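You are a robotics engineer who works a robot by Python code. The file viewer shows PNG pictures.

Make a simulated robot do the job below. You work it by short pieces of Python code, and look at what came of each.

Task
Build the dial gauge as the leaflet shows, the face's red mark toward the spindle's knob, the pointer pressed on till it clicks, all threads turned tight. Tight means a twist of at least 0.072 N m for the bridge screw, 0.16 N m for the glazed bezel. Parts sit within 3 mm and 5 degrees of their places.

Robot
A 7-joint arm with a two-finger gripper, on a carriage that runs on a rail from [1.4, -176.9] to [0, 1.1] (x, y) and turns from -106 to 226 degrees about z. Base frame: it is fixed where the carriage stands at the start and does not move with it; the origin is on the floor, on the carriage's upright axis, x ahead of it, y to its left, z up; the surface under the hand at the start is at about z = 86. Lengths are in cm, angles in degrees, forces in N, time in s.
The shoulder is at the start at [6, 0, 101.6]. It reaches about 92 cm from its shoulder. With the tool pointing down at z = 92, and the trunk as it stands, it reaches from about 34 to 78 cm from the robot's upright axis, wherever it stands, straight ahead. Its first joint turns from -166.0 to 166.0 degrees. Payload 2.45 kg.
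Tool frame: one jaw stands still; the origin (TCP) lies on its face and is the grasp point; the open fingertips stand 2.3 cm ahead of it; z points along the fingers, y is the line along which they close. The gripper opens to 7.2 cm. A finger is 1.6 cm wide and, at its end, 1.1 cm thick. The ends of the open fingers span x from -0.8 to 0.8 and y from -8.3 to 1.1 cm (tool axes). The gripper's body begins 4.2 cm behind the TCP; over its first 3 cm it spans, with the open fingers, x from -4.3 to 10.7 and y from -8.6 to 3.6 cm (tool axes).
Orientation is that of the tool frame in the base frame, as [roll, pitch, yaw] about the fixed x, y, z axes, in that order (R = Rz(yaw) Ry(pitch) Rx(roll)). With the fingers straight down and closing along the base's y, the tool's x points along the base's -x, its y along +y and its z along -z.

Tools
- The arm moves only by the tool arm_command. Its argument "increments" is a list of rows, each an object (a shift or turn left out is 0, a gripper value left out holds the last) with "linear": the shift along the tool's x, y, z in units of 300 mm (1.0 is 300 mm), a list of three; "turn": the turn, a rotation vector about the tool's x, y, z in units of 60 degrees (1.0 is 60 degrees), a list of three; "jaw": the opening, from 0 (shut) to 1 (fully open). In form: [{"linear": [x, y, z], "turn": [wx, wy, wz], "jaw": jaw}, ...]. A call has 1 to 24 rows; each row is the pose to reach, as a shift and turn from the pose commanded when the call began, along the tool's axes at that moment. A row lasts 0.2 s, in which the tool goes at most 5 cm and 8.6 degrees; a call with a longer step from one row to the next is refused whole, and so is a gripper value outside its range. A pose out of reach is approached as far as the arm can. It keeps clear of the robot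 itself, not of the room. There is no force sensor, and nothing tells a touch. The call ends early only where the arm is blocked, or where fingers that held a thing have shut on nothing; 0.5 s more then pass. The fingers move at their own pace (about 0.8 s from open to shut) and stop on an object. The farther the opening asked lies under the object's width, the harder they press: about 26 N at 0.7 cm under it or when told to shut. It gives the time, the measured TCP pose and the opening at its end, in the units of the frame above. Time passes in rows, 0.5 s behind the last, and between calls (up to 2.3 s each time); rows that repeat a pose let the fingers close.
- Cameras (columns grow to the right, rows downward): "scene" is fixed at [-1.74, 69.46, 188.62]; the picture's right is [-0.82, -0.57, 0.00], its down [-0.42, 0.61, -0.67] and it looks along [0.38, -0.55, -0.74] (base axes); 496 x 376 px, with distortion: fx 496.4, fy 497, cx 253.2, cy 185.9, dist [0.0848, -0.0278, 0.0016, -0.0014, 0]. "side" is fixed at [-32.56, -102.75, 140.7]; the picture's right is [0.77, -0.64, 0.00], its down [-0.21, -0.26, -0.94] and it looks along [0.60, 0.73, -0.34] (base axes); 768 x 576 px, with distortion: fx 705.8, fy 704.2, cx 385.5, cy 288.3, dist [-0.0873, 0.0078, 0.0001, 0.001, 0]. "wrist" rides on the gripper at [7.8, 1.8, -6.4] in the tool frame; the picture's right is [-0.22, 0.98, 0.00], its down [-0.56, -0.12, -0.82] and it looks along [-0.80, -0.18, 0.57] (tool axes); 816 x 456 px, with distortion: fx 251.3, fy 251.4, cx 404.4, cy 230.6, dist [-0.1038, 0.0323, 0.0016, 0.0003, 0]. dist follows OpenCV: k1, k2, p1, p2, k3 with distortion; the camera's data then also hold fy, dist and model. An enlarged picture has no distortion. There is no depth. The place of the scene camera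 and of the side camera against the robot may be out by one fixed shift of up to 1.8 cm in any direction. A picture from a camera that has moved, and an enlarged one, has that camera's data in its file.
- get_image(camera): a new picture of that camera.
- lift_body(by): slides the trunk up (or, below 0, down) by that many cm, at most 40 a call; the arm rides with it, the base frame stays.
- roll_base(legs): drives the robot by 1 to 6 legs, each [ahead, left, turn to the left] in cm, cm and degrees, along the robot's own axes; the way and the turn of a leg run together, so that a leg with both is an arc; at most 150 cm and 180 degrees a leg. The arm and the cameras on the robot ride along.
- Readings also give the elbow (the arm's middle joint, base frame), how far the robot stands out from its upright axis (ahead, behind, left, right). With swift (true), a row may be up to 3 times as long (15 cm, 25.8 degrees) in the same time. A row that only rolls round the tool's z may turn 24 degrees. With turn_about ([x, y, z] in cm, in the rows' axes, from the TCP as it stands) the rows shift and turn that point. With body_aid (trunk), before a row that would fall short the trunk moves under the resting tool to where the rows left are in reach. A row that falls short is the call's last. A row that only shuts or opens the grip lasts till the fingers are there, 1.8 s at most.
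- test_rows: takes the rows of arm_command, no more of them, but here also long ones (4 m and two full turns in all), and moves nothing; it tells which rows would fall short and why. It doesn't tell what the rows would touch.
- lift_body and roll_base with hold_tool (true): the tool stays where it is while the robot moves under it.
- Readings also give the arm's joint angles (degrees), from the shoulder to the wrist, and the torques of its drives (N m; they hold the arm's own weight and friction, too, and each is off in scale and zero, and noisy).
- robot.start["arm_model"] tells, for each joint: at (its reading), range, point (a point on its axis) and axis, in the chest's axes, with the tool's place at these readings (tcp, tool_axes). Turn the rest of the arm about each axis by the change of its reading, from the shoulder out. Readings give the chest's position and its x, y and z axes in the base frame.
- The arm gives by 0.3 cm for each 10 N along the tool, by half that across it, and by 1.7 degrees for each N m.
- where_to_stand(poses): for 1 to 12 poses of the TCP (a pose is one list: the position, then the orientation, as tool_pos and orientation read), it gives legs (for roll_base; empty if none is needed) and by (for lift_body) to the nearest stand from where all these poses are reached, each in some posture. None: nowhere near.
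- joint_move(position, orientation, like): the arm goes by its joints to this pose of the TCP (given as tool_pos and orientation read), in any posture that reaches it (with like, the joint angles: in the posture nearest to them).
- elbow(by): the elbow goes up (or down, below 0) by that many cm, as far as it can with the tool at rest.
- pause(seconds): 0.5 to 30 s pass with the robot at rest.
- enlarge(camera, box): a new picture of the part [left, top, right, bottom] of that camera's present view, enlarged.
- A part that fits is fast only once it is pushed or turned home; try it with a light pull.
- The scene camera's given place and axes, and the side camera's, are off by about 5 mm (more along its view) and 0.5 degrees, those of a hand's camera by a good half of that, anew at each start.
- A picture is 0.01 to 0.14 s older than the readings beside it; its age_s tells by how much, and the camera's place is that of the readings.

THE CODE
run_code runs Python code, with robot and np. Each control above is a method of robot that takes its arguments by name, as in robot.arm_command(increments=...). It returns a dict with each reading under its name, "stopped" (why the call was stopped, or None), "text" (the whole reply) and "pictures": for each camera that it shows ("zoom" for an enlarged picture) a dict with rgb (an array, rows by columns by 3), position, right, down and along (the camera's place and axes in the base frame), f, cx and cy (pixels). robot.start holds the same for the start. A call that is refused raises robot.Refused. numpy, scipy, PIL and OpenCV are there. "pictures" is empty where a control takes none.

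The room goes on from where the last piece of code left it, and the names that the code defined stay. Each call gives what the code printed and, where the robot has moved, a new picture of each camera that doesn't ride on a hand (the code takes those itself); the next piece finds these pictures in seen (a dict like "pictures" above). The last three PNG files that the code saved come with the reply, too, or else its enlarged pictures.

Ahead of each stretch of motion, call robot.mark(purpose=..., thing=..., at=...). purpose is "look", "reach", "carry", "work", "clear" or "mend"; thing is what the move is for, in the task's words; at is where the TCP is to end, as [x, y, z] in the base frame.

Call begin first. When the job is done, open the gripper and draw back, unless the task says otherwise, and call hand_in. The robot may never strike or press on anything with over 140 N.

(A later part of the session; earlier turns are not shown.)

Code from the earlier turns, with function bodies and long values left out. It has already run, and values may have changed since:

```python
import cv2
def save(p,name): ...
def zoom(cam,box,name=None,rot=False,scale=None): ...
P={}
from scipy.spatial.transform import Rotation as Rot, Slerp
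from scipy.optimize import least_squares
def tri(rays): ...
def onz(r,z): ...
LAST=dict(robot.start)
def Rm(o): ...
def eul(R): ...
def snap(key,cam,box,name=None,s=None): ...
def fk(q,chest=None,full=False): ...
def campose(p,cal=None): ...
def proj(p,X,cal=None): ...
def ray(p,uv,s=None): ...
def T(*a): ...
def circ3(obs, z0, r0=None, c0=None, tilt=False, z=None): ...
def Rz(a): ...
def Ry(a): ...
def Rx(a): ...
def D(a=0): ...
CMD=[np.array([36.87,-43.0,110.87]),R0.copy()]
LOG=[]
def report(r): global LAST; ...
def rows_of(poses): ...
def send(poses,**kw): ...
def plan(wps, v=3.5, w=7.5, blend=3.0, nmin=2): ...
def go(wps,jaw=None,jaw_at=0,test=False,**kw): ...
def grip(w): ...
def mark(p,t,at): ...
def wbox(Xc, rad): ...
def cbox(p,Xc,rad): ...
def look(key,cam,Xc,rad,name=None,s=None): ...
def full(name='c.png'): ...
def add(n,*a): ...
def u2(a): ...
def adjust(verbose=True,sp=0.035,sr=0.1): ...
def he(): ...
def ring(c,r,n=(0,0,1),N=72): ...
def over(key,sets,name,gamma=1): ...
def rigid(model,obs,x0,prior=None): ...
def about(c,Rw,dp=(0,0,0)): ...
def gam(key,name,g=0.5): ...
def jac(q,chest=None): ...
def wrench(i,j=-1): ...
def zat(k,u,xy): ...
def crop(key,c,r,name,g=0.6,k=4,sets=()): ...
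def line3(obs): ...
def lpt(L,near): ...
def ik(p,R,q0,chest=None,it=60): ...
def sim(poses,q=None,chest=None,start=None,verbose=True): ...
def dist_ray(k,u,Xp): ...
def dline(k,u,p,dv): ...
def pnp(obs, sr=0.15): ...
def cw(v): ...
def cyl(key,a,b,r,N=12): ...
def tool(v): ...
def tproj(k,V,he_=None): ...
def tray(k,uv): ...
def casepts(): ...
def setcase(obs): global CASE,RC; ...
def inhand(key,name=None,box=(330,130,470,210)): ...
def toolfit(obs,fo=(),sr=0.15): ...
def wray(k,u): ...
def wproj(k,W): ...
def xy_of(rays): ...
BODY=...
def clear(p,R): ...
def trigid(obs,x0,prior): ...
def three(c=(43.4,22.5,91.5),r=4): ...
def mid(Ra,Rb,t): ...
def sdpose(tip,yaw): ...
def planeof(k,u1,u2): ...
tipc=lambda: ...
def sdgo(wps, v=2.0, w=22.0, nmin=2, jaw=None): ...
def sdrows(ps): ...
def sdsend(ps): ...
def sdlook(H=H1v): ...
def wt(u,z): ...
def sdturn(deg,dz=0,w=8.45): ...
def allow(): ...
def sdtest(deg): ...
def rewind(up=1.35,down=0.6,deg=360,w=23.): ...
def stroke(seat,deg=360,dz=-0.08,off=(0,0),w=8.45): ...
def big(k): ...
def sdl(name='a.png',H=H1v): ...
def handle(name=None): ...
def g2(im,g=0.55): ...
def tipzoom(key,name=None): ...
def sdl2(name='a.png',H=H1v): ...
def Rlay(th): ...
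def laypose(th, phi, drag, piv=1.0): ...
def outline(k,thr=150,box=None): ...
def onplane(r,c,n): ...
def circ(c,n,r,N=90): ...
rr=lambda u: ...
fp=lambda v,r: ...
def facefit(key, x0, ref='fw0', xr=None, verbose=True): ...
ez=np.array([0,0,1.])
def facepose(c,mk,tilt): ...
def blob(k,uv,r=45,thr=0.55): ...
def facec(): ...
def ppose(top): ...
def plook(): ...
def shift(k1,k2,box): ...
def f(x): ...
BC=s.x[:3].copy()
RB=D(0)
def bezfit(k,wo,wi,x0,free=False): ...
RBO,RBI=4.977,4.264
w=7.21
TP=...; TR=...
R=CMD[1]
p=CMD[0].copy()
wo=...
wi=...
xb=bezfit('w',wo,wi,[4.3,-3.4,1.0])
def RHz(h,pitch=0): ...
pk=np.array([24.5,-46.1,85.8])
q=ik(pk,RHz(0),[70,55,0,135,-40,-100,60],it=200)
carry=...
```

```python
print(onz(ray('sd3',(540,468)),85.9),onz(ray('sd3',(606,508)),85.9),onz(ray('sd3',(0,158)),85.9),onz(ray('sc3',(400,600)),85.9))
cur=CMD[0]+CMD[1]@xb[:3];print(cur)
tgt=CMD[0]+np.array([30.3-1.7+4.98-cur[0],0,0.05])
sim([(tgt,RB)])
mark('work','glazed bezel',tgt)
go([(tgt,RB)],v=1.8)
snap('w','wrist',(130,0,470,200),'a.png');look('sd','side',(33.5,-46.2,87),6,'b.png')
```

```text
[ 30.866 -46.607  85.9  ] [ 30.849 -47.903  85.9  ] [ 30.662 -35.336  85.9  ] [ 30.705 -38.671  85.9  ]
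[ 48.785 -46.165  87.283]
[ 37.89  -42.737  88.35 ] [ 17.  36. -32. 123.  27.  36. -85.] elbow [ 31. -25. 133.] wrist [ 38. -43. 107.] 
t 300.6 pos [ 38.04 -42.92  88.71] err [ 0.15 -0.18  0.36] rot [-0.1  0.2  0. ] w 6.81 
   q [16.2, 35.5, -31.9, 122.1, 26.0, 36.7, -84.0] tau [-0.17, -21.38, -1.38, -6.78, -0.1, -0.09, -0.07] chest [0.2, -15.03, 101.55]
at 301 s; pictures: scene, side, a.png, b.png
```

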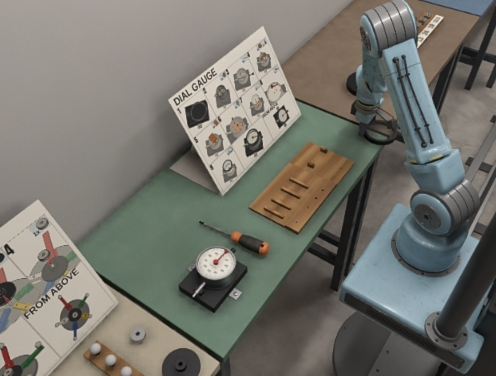

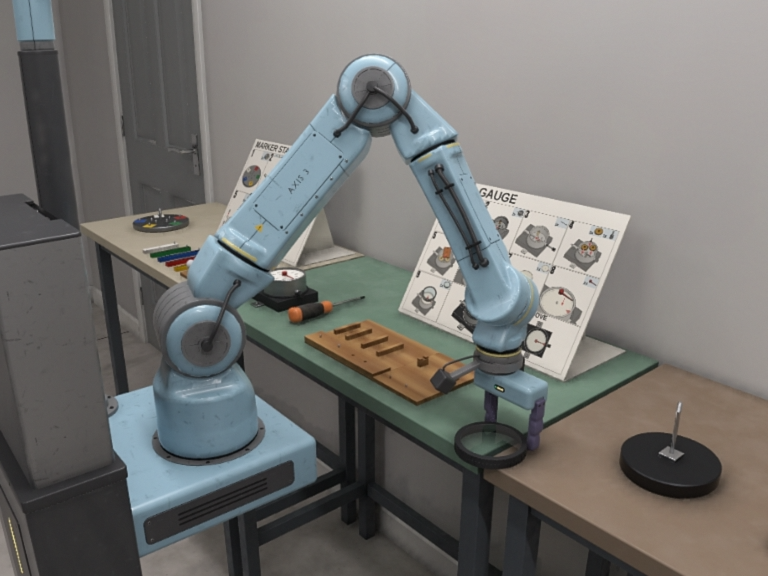

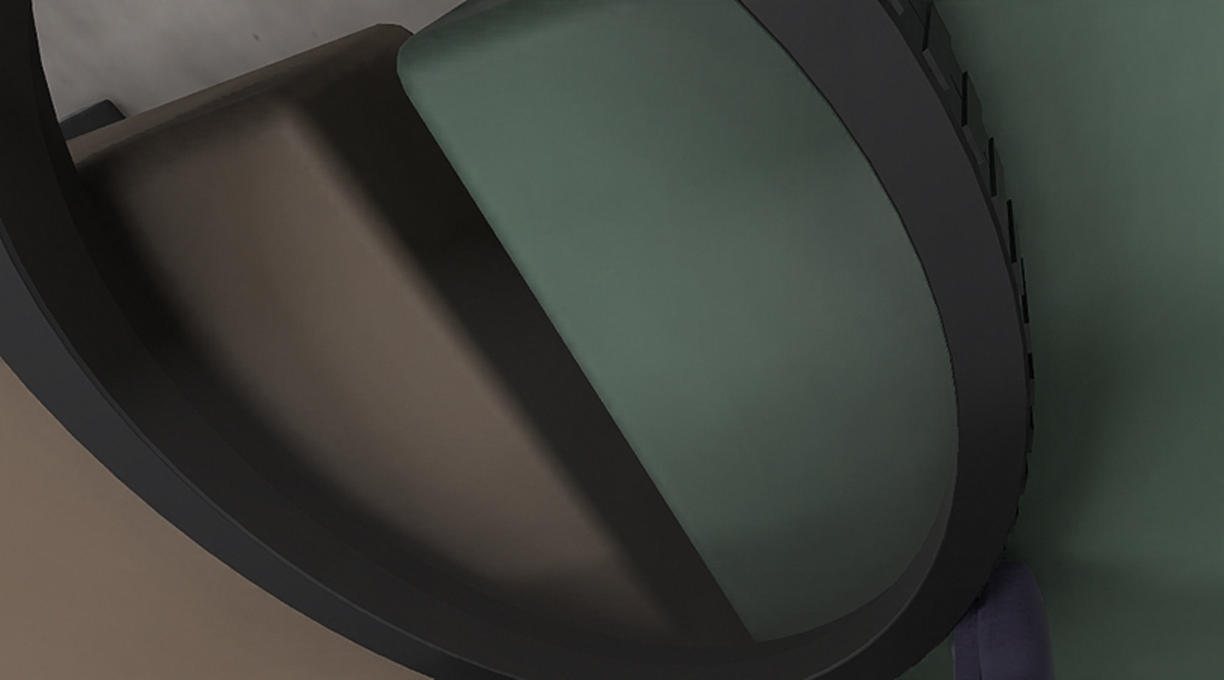

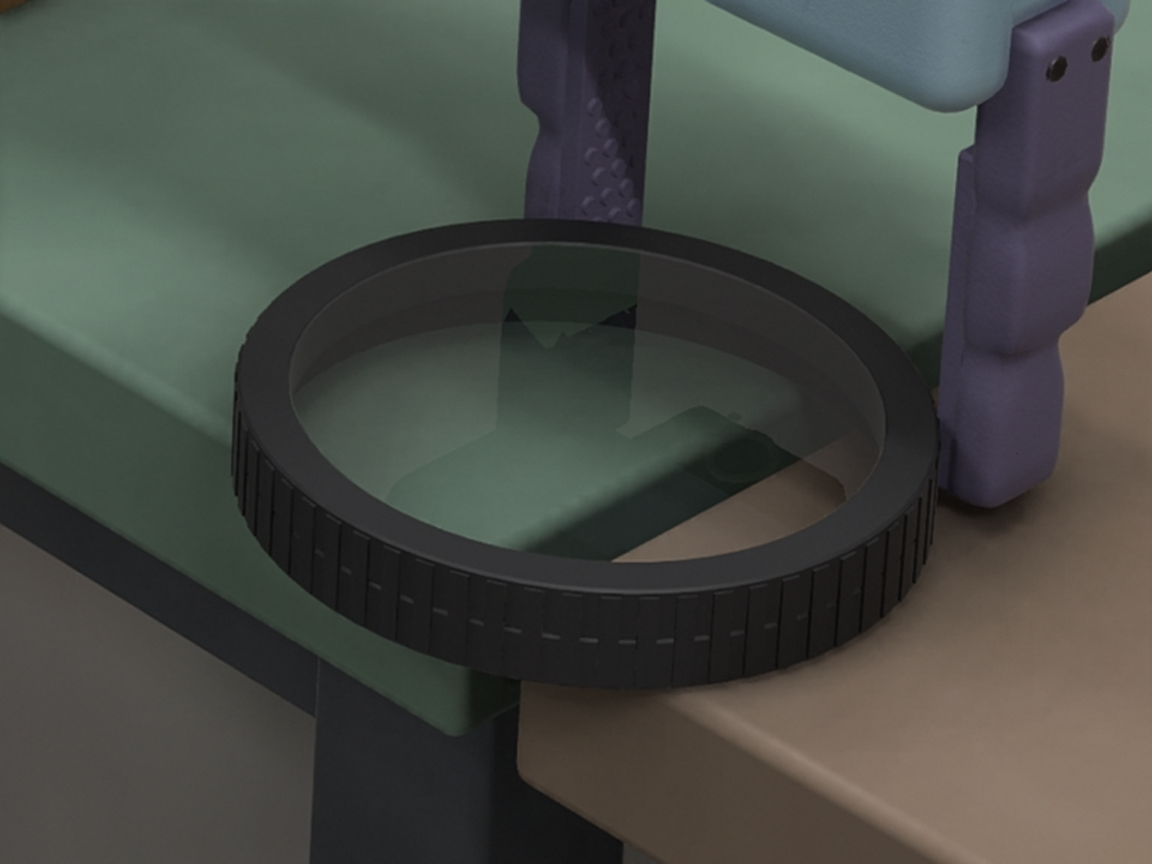

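```python
bo=[(237,385),(270,305),(360,249),(450,225),(545,218),(660,228),(780,263),(880,323),(935,420),(900,515),(780,575),(630,592),(450,567),(310,497)]
bi=[(290,385),(330,305),(420,260),(560,242),(680,258),(790,298),(860,355),(885,425),(840,505),(740,551),(630,563),(500,548),(385,501),(310,440)]
bb=[(630,688),(520,680),(400,643),(300,587),(750,673),(850,632),(915,575)]
def f(x): return [np.linalg.norm(onz(ray('sd',u),x[2])[:2]-x[:2])-x[3] for u in bo]+[np.linalg.norm(onz(ray('sd',u),x[2])[:2]-x[:2])-x[4] for u in bi]+[np.linalg.norm(onz(ray('sd',u),85.97)[:2]-x[:2])-x[5] for u in bb]
s=least_squares(f,[33.6,-46.2,87.5,4.95,4.15,5],loss='soft_l1',f_scale=0.03);print(s.x,np.abs(s.fun).max());BC=s.x[:3].copy()
print(np.array(LAST['tool_pos'])+CMD[1]@[4.31,-3.42,1.1])
up=(CMD[0]+[0.6,0,5.5],RB)
qa=sim([up])
pre=np.array([23.5,BC[1],90.5])
HB=np.vstack([np.array(v,float) for v in BODY.values()]+[np.array([[sx*.8,y,2.3] for sx in (-1,1) for y in (1.1,-3.9)])])
for q0 in ([91,55,1,137,-55,-108,-73],[78,55,-15,137,-40,-125,-60]):
    qb=ik(pre,RHz(0),q0,it=200);print(qb.round(0))
    for t in np.linspace(0,1,9):
        p,R,fr=fk(qa+(qb-qa)*t,None,True);W=p+HB@R.T;ov=W[W[:,0]>27.5]
        print(round(t,2),p.round(1),R[:,2].round(2),'lowest over table',ov[:,2].min().round(1) if len(ov) else None,'elbow',fr[3].round(0),'wrist',fr[5].round(0))
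    sim([([26.6,BC[1],85.9],RHz(0))]+carry[1:],q=qb)
```

```text
[ 33.598 -46.361  87.569   5.005   4.274   4.914] 0.10077074486886506
[ 33.73 -46.34  87.61]
[ 38.49  -42.737  93.85 ] [ 12.  30. -37. 120.  17.  45. -80.] elbow [ 28. -22. 135.] wrist [ 38. -43. 112.] 
[  92.   53.    1.  140.  -57. -108.  -68.]
0.0 [ 38.5 -42.7  93.8] [-0. -0. -1.] lowest over table 91.5 elbow [ 28. -22. 135.] wrist [ 38. -43. 112.]
0.12 [ 33.4 -49.8  90.8] [-0.07 -0.22 -0.97] lowest over table 88.2 elbow [ 29. -26. 134.] wrist [ 35. -46. 108.]
0.25 [ 29.6 -55.1  88.3] [-0.05 -0.38 -0.92] lowest over table 85.7 elbow [ 28. -31. 132.] wrist [ 31. -48. 105.]
0.38 [ 27.3 -58.3  85.9] [ 0.07 -0.47 -0.88] lowest over table 85.4 elbow [ 26. -35. 131.] wrist [ 26. -50. 102.]
0.5 [ 26.2 -59.3  83.8] [ 0.26 -0.49 -0.83] lowest over table 83.7 elbow [ 23. -39. 129.] wrist [ 21. -50.  99.]
0.62 [ 26.  -58.   82.6] [ 0.5  -0.42 -0.76] lowest over table 83.2 elbow [ 20. -43. 128.] wrist [ 17. -50.  96.]
0.75 [ 26.1 -55.   83.1] [ 0.74 -0.3  -0.6 ] lowest over table 84.8 elbow [ 16. -46. 126.] wrist [ 13. -50.  94.]
0.88 [ 25.6 -50.9  85.8] [ 0.93 -0.15 -0.35] lowest over table 88.6 elbow [ 10. -48. 125.] wrist [  9. -48.  92.]
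1.0 [ 23.5 -46.4  90.5] [ 1.  0. -0.] lowest over table None elbow [  5. -50. 123.] wrist [  5. -46.  90.]
[ 26.6   -46.361  85.9  ] [  89.   61.    3.  136.  -53. -107.  -73.] elbow [  7. -52. 118.] wrist [  8. -46.  86.] 
[ 28 -46  93] [  89.   49.    6.  141.  -51. -105.  -67.] elbow [  7. -48. 125.] wrist [ 10. -46.  93.] 
[ 44 -38 106] [ 70.  26.  27. 147. -15. -89. -66.] elbow [ 15. -34. 137.] wrist [ 26. -36. 106.] 
[ 53 -15 112] [ 39.  17.  44. 145.  27. -80. -81.] elbow [ 19. -22. 140.] wrist [ 35. -15. 112.] 
[ 46  10 104] [  -9.   38.   48.  142.   84. -126.  -72.] elbow [ 33.  -8. 132.] wrist [ 28.   8. 104.] 
[37.  21.5 97. ] [ -45.   49.   33.  129.  118. -141.  -52.] elbow [ 28.   9. 126.] wrist [19. 21. 97.] 
[36.4 22.5 92. ] [ -50.   55.   28.  126.  119. -142.  -46.] elbow [ 28.  13. 122.] wrist [18. 22. 92.] 
[  79.   54.  -14.  140.  -45. -128.  -57.]
0.0 [ 38.5 -42.7  93.8] [-0. -0. -1.] lowest over table 91.5 elbow [ 28. -22. 135.] wrist [ 38. -43. 112.]
0.12 [ 33.8 -50.4  91.2] [-0.06 -0.26 -0.96] lowest over table 88.6 elbow [ 29. -26. 134.] wrist [ 35. -46. 109.]
0.25 [ 30.4 -56.3  89.4] [-0.03 -0.46 -0.89] lowest over table 86.7 elbow [ 29. -30. 132.] wrist [ 31. -48. 105.]
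0.38 [ 28.3 -60.   87.8] [ 0.1  -0.58 -0.81] lowest over table 85.1 elbow [ 28. -33. 131.] wrist [ 26. -49. 102.]
0.5 [ 27.4 -61.2  86.2] [ 0.3  -0.6  -0.74] lowest over table 83.6 elbow [ 26. -37. 129.] wrist [ 22. -50. 100.]
0.62 [ 27.2 -59.9  85. ] [ 0.54 -0.53 -0.66] lowest over table 82.6 elbow [ 24. -41. 128.] wrist [ 17. -50.  97.]
0.75 [ 26.9 -56.5  85.1] [ 0.77 -0.38 -0.52] lowest over table 82.9 elbow [ 20. -45. 126.] wrist [ 13. -50.  95.]
0.88 [ 25.9 -51.7  86.9] [ 0.93 -0.19 -0.3 ] lowest over table 85.1 elbow [ 16. -47. 124.] wrist [  9. -48.  92.]
1.0 [ 23.5 -46.4  90.5] [ 1.  0. -0.] lowest over table None elbow [ 12. -50. 122.] wrist [  5. -46.  90.]
[ 26.6   -46.361  85.9  ] [  76.   62.  -11.  136.  -39. -127.  -61.] elbow [ 14. -52. 118.] wrist [  8. -46.  86.] 
[ 28 -46  93] [  74.   49.  -10.  141.  -40. -123.  -56.] elbow [ 15. -47. 125.] wrist [ 10. -46.  93.] 
[ 44 -38 106] [ 51.  24.   4. 147. -13. -98. -55.] elbow [ 19. -30. 137.] wrist [ 26. -36. 106.] 
[ 53 -15 112] [ 20.  13.  22. 145.  25. -79. -73.] elbow [ 19. -18. 140.] wrist [ 35. -15. 112.] 
[ 46  10 104] [ -19.   33.   34.  142.   80. -117.  -71.] elbow [ 29.  -5. 134.] wrist [ 28.   8. 104.] 
[37.  21.5 97. ] [ -49.   47.   27.  129.  114. -133.  -55.] elbow [ 26.  10. 127.] wrist [19. 21. 97.] 
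[36.4 22.5 92. ] [ -54.   54.   23.  126.  116. -134.  -49.] elbow [ 26.  14. 123.] wrist [18. 22. 92.]
at 301 s; pictures: none, as the robot has not moved
```

```python
up=(CMD[0]+[0.6,0,7.0],RB);qa=sim([up])
qb=ik(pre,RHz(0),[80,55,-12,137,-42,-122,-60],it=200)
qm=qa+(qb-qa)*0.6;pm,Rm_=fk(qm)
for pm2,Rm2 in [(np.array([26,-54,96.]),mid(Rm_,RHz(0),0.25)),(np.array([24,-51,97.]),mid(Rm_,RHz(0),0.5))]:
    qm2=ik(pm2,Rm2,qm,it=200);print(qm2.round(0))
    for t in np.linspace(0,1,7):
        p,R,fr=fk(qa+(qm2-qa)*t,None,True);W=p+HB@R.T;ov=W[W[:,0]>27.5]
        print(round(t,2),p.round(1),R[:,2].round(2),'lowest over table',ov[:,2].min().round(1) if len(ov) else None,'wrist',fr[5].round(0))
    sim([([23.5,BC[1],88],RHz(0)),([25.3,BC[1],85.6],RHz(0))],q=qm2)
```

```text
[ 38.49  -42.737  95.35 ] [ 11.  29. -39. 119.  15.  48. -79.] elbow [ 28. -21. 136.] wrist [ 38. -43. 114.] 
[ 60.  26. -21. 142. -39. -63. -60.]
0.0 [ 38.5 -42.7  95.3] [-0. -0. -1.] lowest over table 93.0 wrist [ 38. -43. 114.]
0.17 [ 33.4 -49.2  94.2] [-0.04 -0.23 -0.97] lowest over table 91.7 wrist [ 34. -45. 112.]
0.33 [ 29.6 -54.1  93.9] [-0.01 -0.42 -0.91] lowest over table 91.3 wrist [ 30. -46. 110.]
0.5 [ 27.2 -57.1  94. ] [ 0.1  -0.54 -0.83] lowest over table 91.4 wrist [ 25. -47. 109.]
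0.67 [ 26.1 -58.2  94.3] [ 0.28 -0.59 -0.76] lowest over table 94.9 wrist [ 21. -47. 108.]
0.83 [ 25.9 -57.1  94.8] [ 0.49 -0.56 -0.67] lowest over table 96.0 wrist [ 17. -47. 107.]
1.0 [ 26. -54.  96.] [ 0.7  -0.45 -0.56] lowest over table 97.8 wrist [ 13. -46. 106.]
[ 23.5   -46.361  88.   ] [  85.   58.   -7.  138.  -51. -118.  -66.] elbow [  9. -51. 120.] wrist [  5. -46.  88.] 
[ 25.3   -46.361  85.6  ] [  83.   62.   -5.  136.  -48. -118.  -68.] elbow [ 10. -52. 118.] wrist [  7. -46.  86.] 
[ 71.  29. -17. 145. -45. -85. -57.]
0.0 [ 38.5 -42.7  95.3] [-0. -0. -1.] lowest over table 93.0 wrist [ 38. -43. 114.]
0.17 [ 32.4 -50.5  93.9] [-0.05 -0.27 -0.96] lowest over table 91.3 wrist [ 33. -46. 111.]
0.33 [ 28.1 -56.   93.4] [ 0.01 -0.47 -0.88] lowest over table 90.8 wrist [ 28. -47. 109.]
0.5 [ 25.5 -58.8  93.4] [ 0.17 -0.59 -0.79] lowest over table 93.7 wrist [ 23. -48. 108.]
0.67 [ 24.5 -58.9  93.6] [ 0.39 -0.6  -0.7 ] lowest over table 94.6 wrist [ 17. -48. 106.]
0.83 [ 24.3 -56.1  94.7] [ 0.64 -0.5  -0.58] lowest over table 96.4 wrist [ 13. -47. 105.]
1.0 [ 24. -51.  97.] [ 0.86 -0.32 -0.39] lowest over table 99.6 wrist [  8. -45. 104.]
[ 23.5   -46.361  88.   ] [  86.   58.   -7.  138.  -51. -118.  -66.] elbow [  9. -51. 120.] wrist [  5. -46.  88.] 
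[ 25.3   -46.361  85.6  ] [  84.   62.   -5.  136.  -48. -117.  -68.] elbow [ 10. -52. 118.] wrist [  7. -46.  86.]
at 301 s; pictures: none, as the robot has not moved
```

```python
ps_=seen['side'] if 'side' in seen else robot.start['pictures']['side']
def rawray(p,u):
    K=np.array([[705.8,0,385.5],[0,704.2,288.3],[0,0,1]]);v=cv2.undistortPoints(np.array([[u]],float),K,np.array([-0.0873,0.0078,0.0001,0.001,0]))[0,0]
    d=v[0]*np.array(p['right'])+v[1]*np.array(p['down'])+np.array(p['along']);return np.array(p['position'],float),d/np.linalg.norm(d)
for u0,u1 in [((37,193),(70,222)),((92,421),(126,466))]:
    a,b=rawray(ps_,u0),rawray(ps_,u1);print(tri([(a[0]+[0,-15,0],a[1]),b]))
pm2,Rm2=np.array([24,-51,97.]),mid(Rm_,RHz(0),0.5);qm2=ik(pm2,Rm2,qm,it=200)
gK=np.array([BC[0]-4.62-2.3,BC[1],85.95])
mark('reach','glazed bezel',gK)
ps=plan([(CMD[0]+[0.5,0,0.3],RB),up],blend=0.5);ps=[[CMD[0]+[0.4,0,0.1],RB,None]]+ps;ps[-1][2]=2.7
send(ps)
print(qm2)
```

```text
(array([-13.804, -31.351, 124.178]), [0.396, 0.396])
(array([ -8.17 , -17.719,  86.126]), [0.138, 0.138])
t 302.1 pos [ 38.55 -42.88  95.6 ] err [ 0.06 -0.14  0.25] rot [-0.3 -0.1  0.1] w 2.7 
   q [9.1, 28.9, -40.2, 119.0, 15.2, 48.2, -80.1] tau [0.4, -19.64, -1.52, -8.64, -0.12, -0.11, -0.06] chest [0.22, -15.04, 101.6]
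[ 71.497  28.547 -17.101 144.868 -45.11  -84.664 -56.71 ]
at 302 s; pictures: scene, side
```

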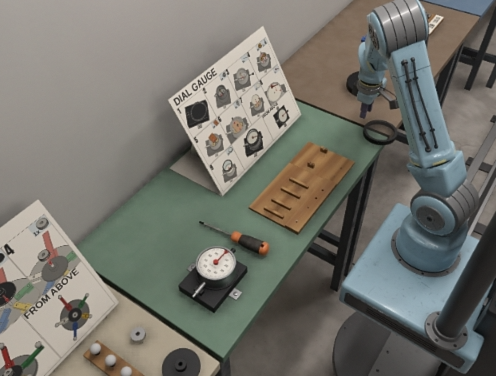

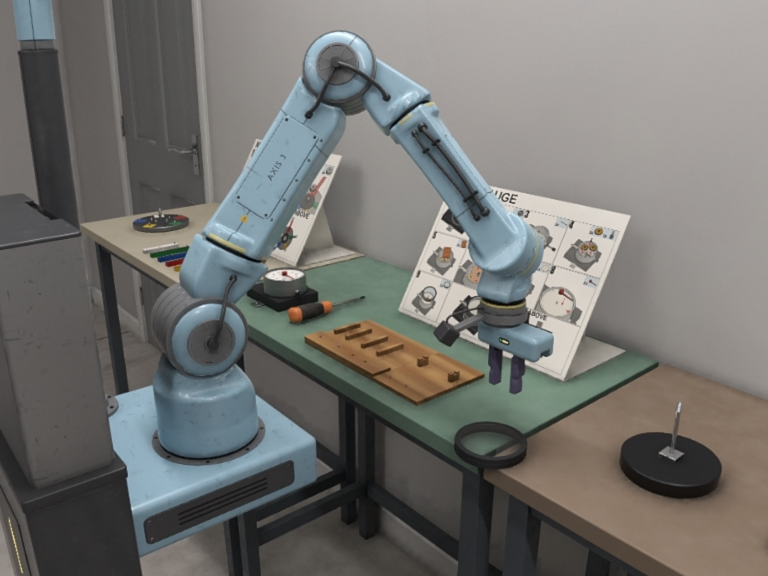

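```python
eul=lambda R:[float(v) for v in Rot.from_matrix(R).as_euler('xyz',degrees=True)]
def jmove(p,R,like):
    r=robot.joint_move(position=[float(v) for v in p],orientation=eul(R),like=[float(v) for v in like])
    CMD[0]=np.array(p,float);CMD[1]=np.array(R);report(r);print(r['text'].split('\n')[0])
    if r['stopped']: print(r['text']); raise RuntimeError('stopped')
jmove(pm2,Rm2,qm2)
wps=[(np.array([24,BC[1]-0.3,88]),RHz(0)),(gK+[-1.2,0,-0.4],RHz(0))]
sim(wps);go(wps,test=True)
if LAST['joint angles'][5]<-50:
    go(wps,blend=2)
    full('a.png');look('sd','side',(31,-46.2,87),6,'b.png');look('sc','scene',(31,-46.2,87),7,'c.png')
```

```text
t 306.7 pos [ 24.02 -51.01  96.93] err [ 0.02 -0.01 -0.07] rot [-0.06  0.15 -0.14] w 2.7 
   q [72.4, 28.4, -15.5, 145.0, -45.0, -83.6, -57.7] tau [-0.16, -18.86, 0.82, -4.33, 0.22, -0.86, -0.09] chest [0.14, -14.99, 101.64]
clock: 306.7
[ 24.    -46.661  88.   ] [  86.   58.   -5.  137.  -51. -116.  -66.] elbow [  8. -51. 120.] wrist [  6. -47.  88.] 
[ 25.478 -46.361  85.55 ] [  84.   62.   -4.  136.  -49. -116.  -69.] elbow [ 10. -52. 118.] wrist [  7. -46.  86.] 
7 every row is in reach
t 308.4 pos [ 25.64 -46.34  85.61] err [0.16 0.02 0.06] rot [ 0.1 -0.2  0.2] w 2.7 
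   q [83.6, 61.7, -4.2, 136.1, -48.3, -116.5, -68.5] tau [-0.69, -24.75, 1.26, 1.82, -0.28, -0.85, -0.19] chest [0.15, -14.98, 101.6]
at 308 s; pictures: scene, side, a.png, b.png, c.png
```

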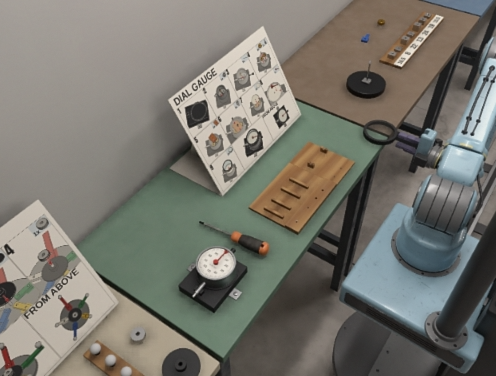

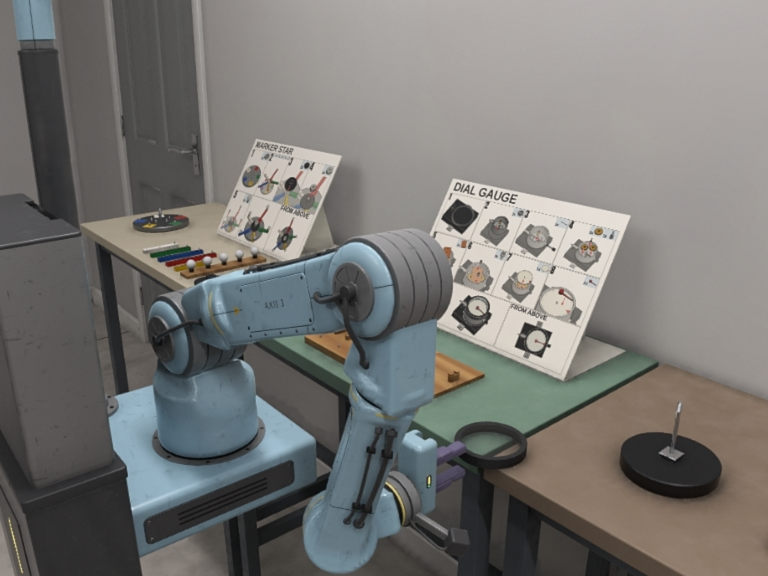

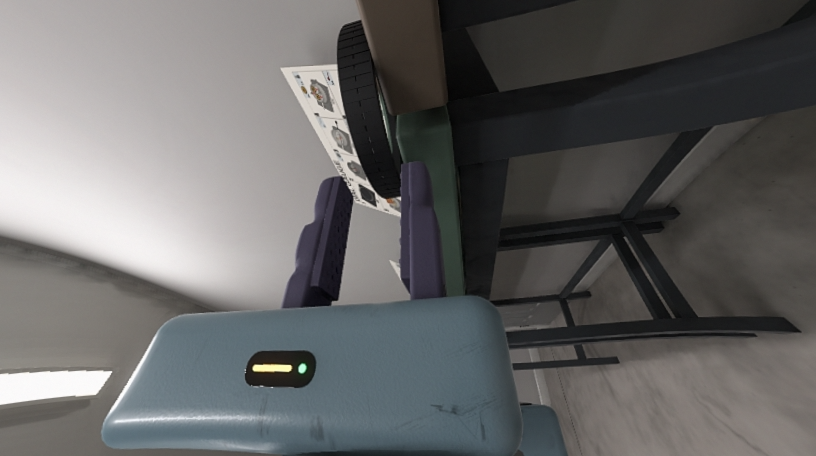

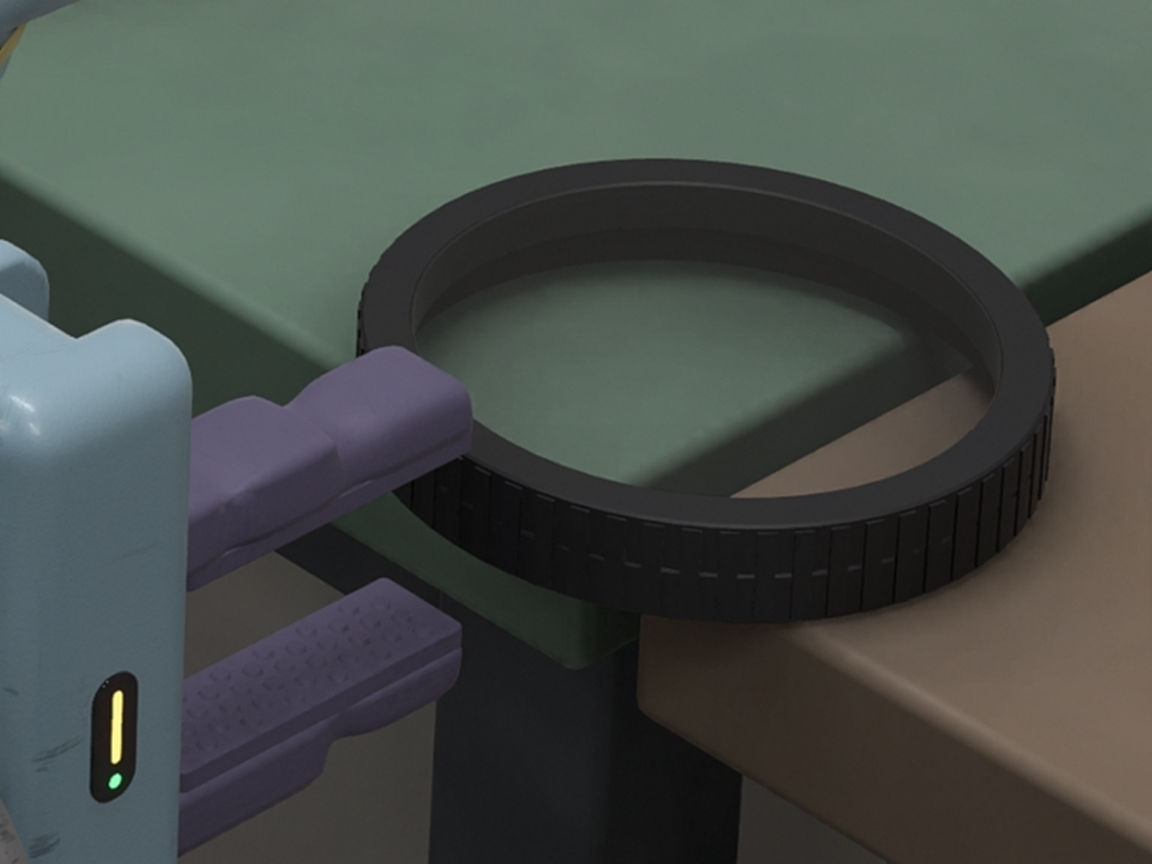

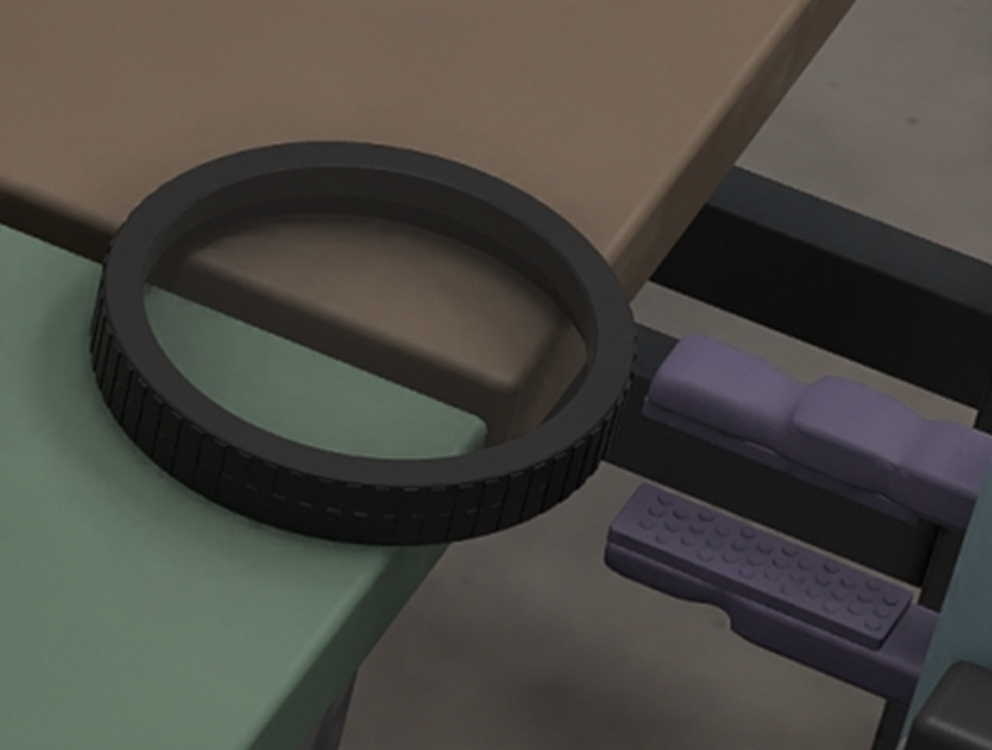

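```python
def ringfit(obs,x0,fix=True):
    # obs: (picture, pixels, radius, depth under the top)
    def f(x): return [np.linalg.norm(onz(ray(k,u),x[2]-d)[:2]-x[:2])-r for k,us,r,d in obs for u in us]
    s=least_squares(f,x0,loss='soft_l1',f_scale=0.03);print('ring',s.x,np.abs(s.fun).max().round(2),np.sqrt(np.mean(s.fun**2)).round(3));return s.x
Bm=ringfit([('sd',[(412,320),(450,248),(540,200),(670,182),(800,198),(900,235),(1002,360),(950,448),(860,487),(750,498),(620,481),(510,441)],RBI,0),
 ('sd',[(665,158),(500,181),(850,183),(985,250),(410,229),(750,528),(600,510),(900,511)],RBO,0),
 ('sc',[(144,295),(175,227),(250,181),(345,165),(450,183),(540,236),(595,335),(550,420),(480,452),(390,460),(280,440),(190,382)],RBI,0),
 ('sc',[(335,141),(200,166),(480,167),(580,229),(130,218)],RBO,0)],BC)
c1,e1=T('sd',(385,578),'sc',(610,528));c2,e2=T('sd',(462,625),'sc',(645,484));print(c1,e1,c2,e2)
tipm=(c1+c2)/2+[0,0,0.07];print('pad tip',tipm,'cmd',CMD[0]+[2.3,0,0],'bezel - tip',Bm-tipm)
snap('w','wrist',(320,90,450,215));save(g2(big('w'),0.5),'a.png')
```

```text
ring [ 33.662 -46.285  87.504] 0.16 0.061
[ 27.922 -45.546  85.396] [0.008, 0.008] [ 27.897 -47.072  85.411] [0.025, 0.025]
pad tip [ 27.909 -46.309  85.473] cmd [ 27.778 -46.361  85.55 ] bezel - tip [5.753 0.024 2.031]
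at 308 s; pictures: a.png
```

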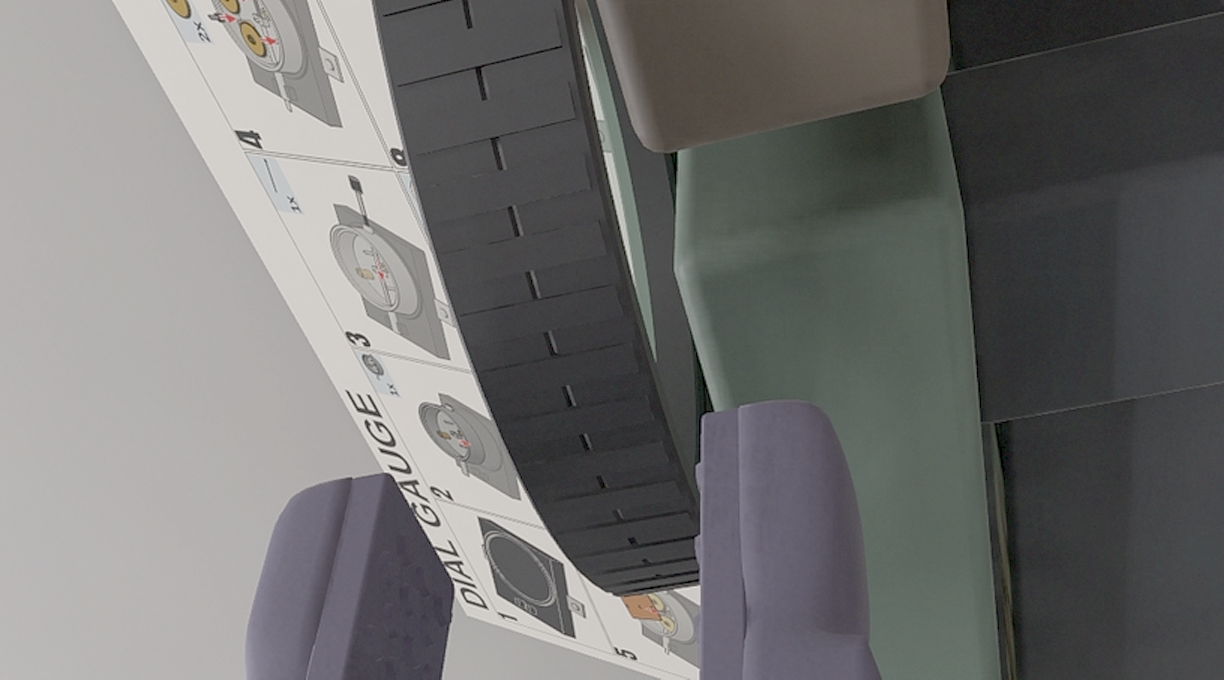

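```python
def tang(k,u,x=0,r=4.99):
    o,d=tray(k,u);o=o[[0,2]];d=d[[0,2]]/np.linalg.norm(d[[0,2]]);n=np.array([d[1],-d[0]]);n*=np.sign(n[1])
    return (r+o@n-x*n[0])/n[1]-2.3
print('wrist rho',tang('w',(650,594)))
TP,TR=tipm-[2.3,0,0],CMD[1]
im=g2(big('w'),0.5).copy()
for S in (circ(Bm,ez,RBO,240),circ(Bm-1.6*ez,ez,4.95,240),circ(Bm-1.6*ez,ez,4.65,240)):
    for u in wproj('w',S):
        if np.abs(u).max()<3000: cv2.circle(im,(int(u[0]),int(u[1])),1,(255,0,0),-1)
save(im,'a.png')
R=CMD[1];p=CMD[0].copy()
send([[p+np.array(v),R,None] for v in ([0.35,0.01,0.08],[0.85,0.02,0.2],[1.1,0.02,0.33])])
look('sd','side',(31,-46.2,87),6,'b.png');look('sc','scene',(31,-46.2,87),7);snap('w','wrist',(320,90,450,215))
save(np.hstack([g2(big('w'),0.5)[:,200:900],big('sc')[40:720,450:]]),'c.png')
```

```text
wrist rho 5.627950033727364
t 309.2 pos [ 26.66 -46.34  85.83] err [ 0.08  0.   -0.05] rot [ 0.1 -0.1  0.2] w 2.7 
   q [82.6, 61.0, -3.1, 136.4, -47.0, -115.6, -68.6] tau [-0.3, -24.57, 1.81, 1.52, -0.23, -0.83, -0.15] chest [0.16, -14.97, 101.6]
at 309 s; pictures: scene, side, a.png, b.png, c.png
```

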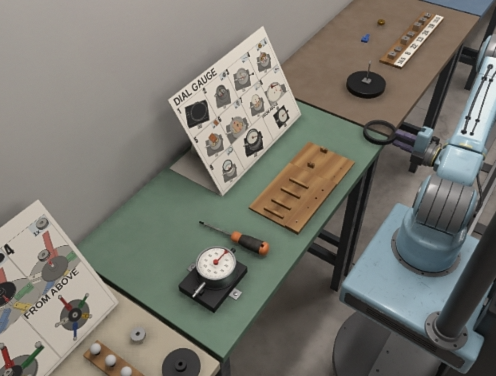

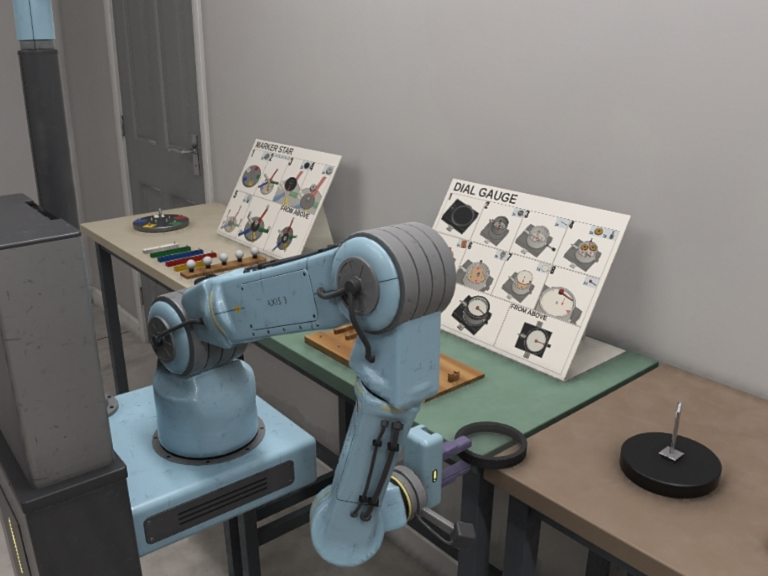

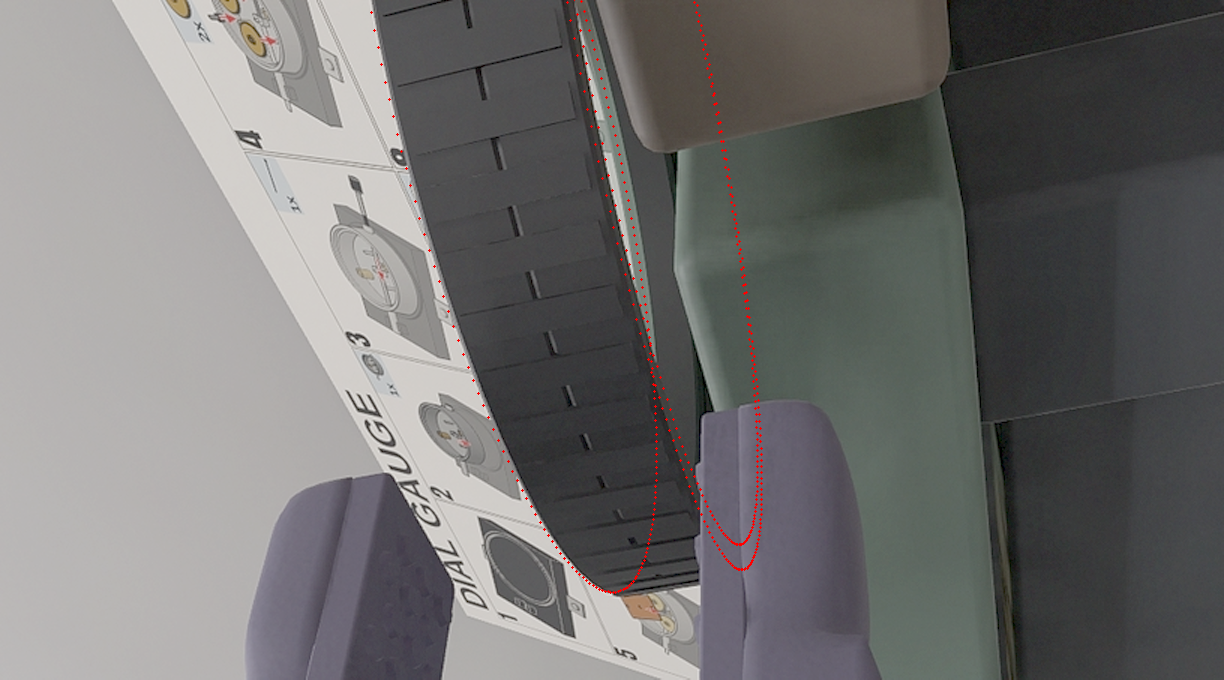

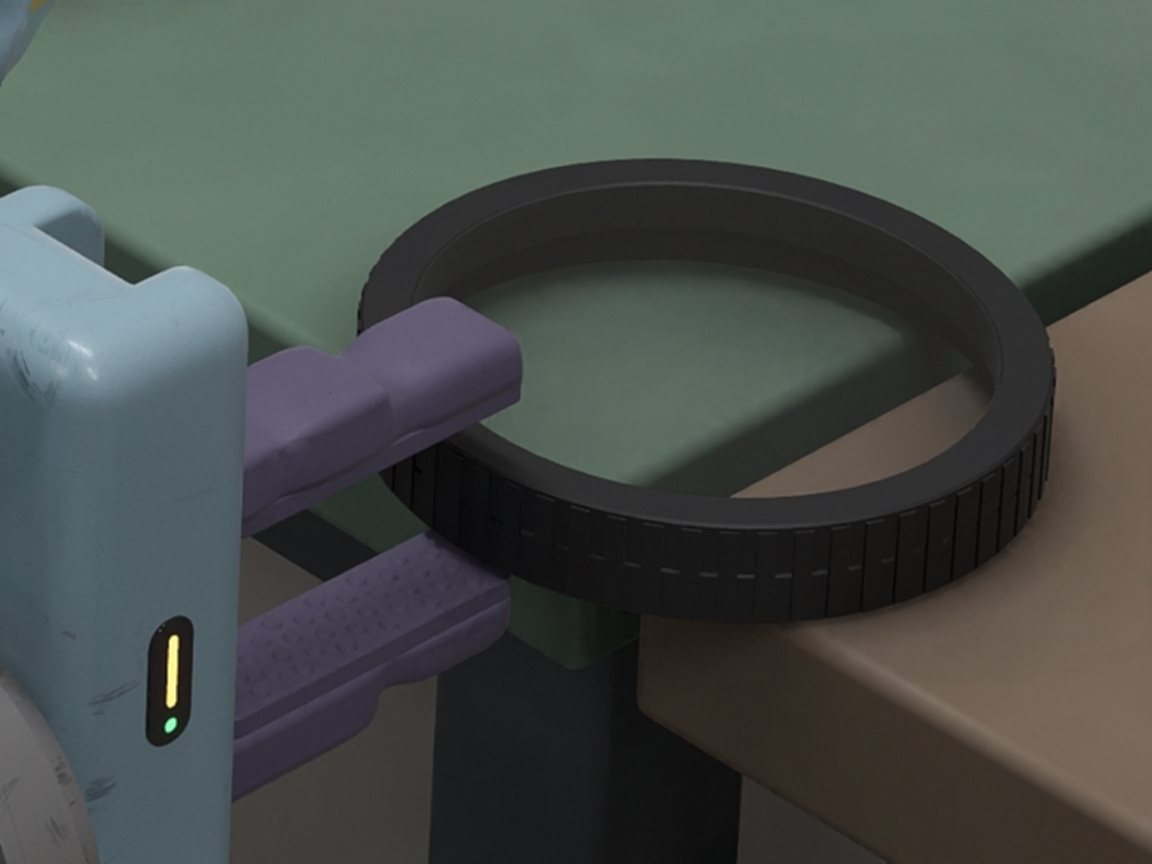

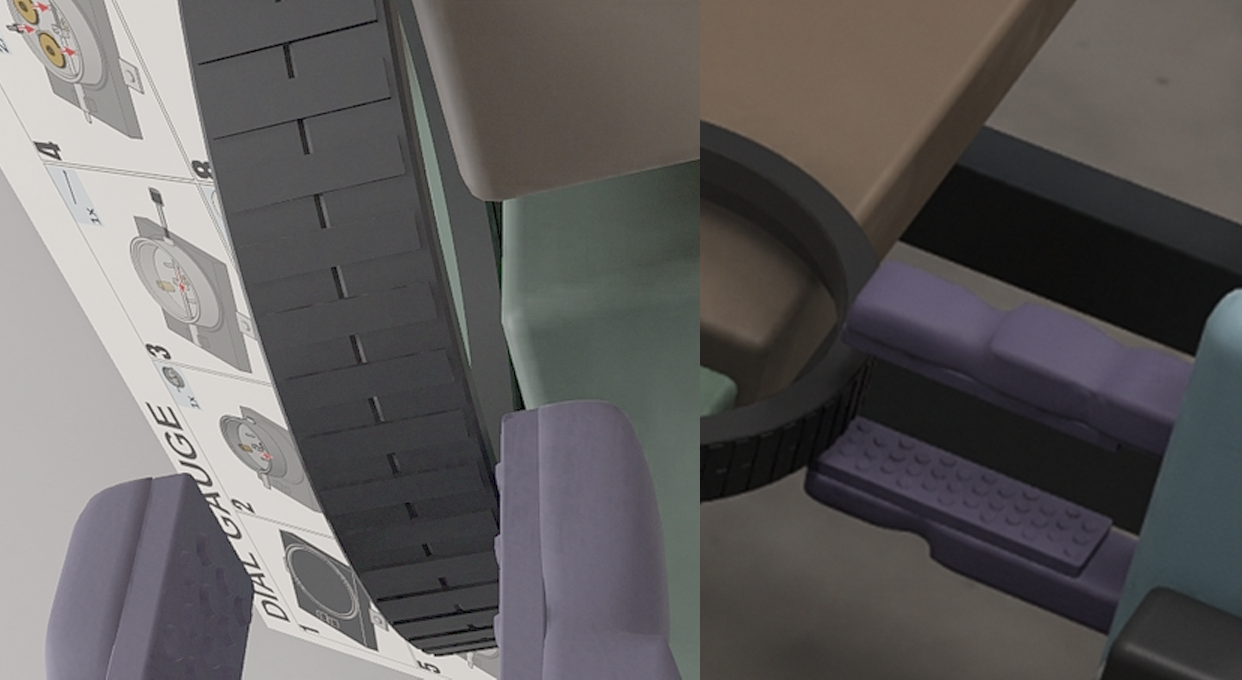

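```python
print('wrist rho',tang('w',(650,654)))
c1,e1=T('sd',(385+49,578-49),'sc',(610-54,528-30));c2,e2=T('sd',(462+49,625-49),'sc',(645-54,484-30));print(c1,e1,c2,e2)
tipm=(c1+c2)/2+[0,0,0.07];print(Bm-tipm)
```

```text
wrist rho 4.685174654291694
[ 29.03  -45.419  85.684] [0.006, 0.006] [ 29.006 -46.951  85.691] [0.016, 0.016]
[ 4.644 -0.1    1.747]
at 309 s; pictures: none, as the robot has not moved
```

```python
R=CMD[1];p=CMD[0].copy();i0=len(LOG)-1
send([[p+[0.02,-0.04,0.13],R,None],[p+[0.02,-0.04,0.13],R,0]])
print(wrench(i0))
P['sd_a']=P['sd']
look('sd','side',(31,-46.2,87),6,'b.png');look('sc','scene',(31,-46.2,87),7);snap('w','wrist',(320,90,450,215))
save(np.hstack([g2(big('w'),0.5)[:,200:900],big('sc')[40:720,450:]]),'c.png')
print(shift('sd_a','sd',(750,150,1100,640)))
```

```text
t 310.1 pos [ 26.64 -46.48  86.05] err [ 0.04 -0.1   0.04] rot [ 0.1 -0.2  0.2] w 1.53 
   q [82.7, 60.8, -3.1, 136.3, -47.1, -115.6, -68.3] tau [-0.34, -24.36, 0.68, 1.13, -0.33, -0.69, -0.14] chest [0.14, -14.97, 101.6]
[ 2.46  1.34  0.95 -0.   -0.11 -0.45]
[0.  0.3]
at 310 s; pictures: scene, side, b.png, c.png
```

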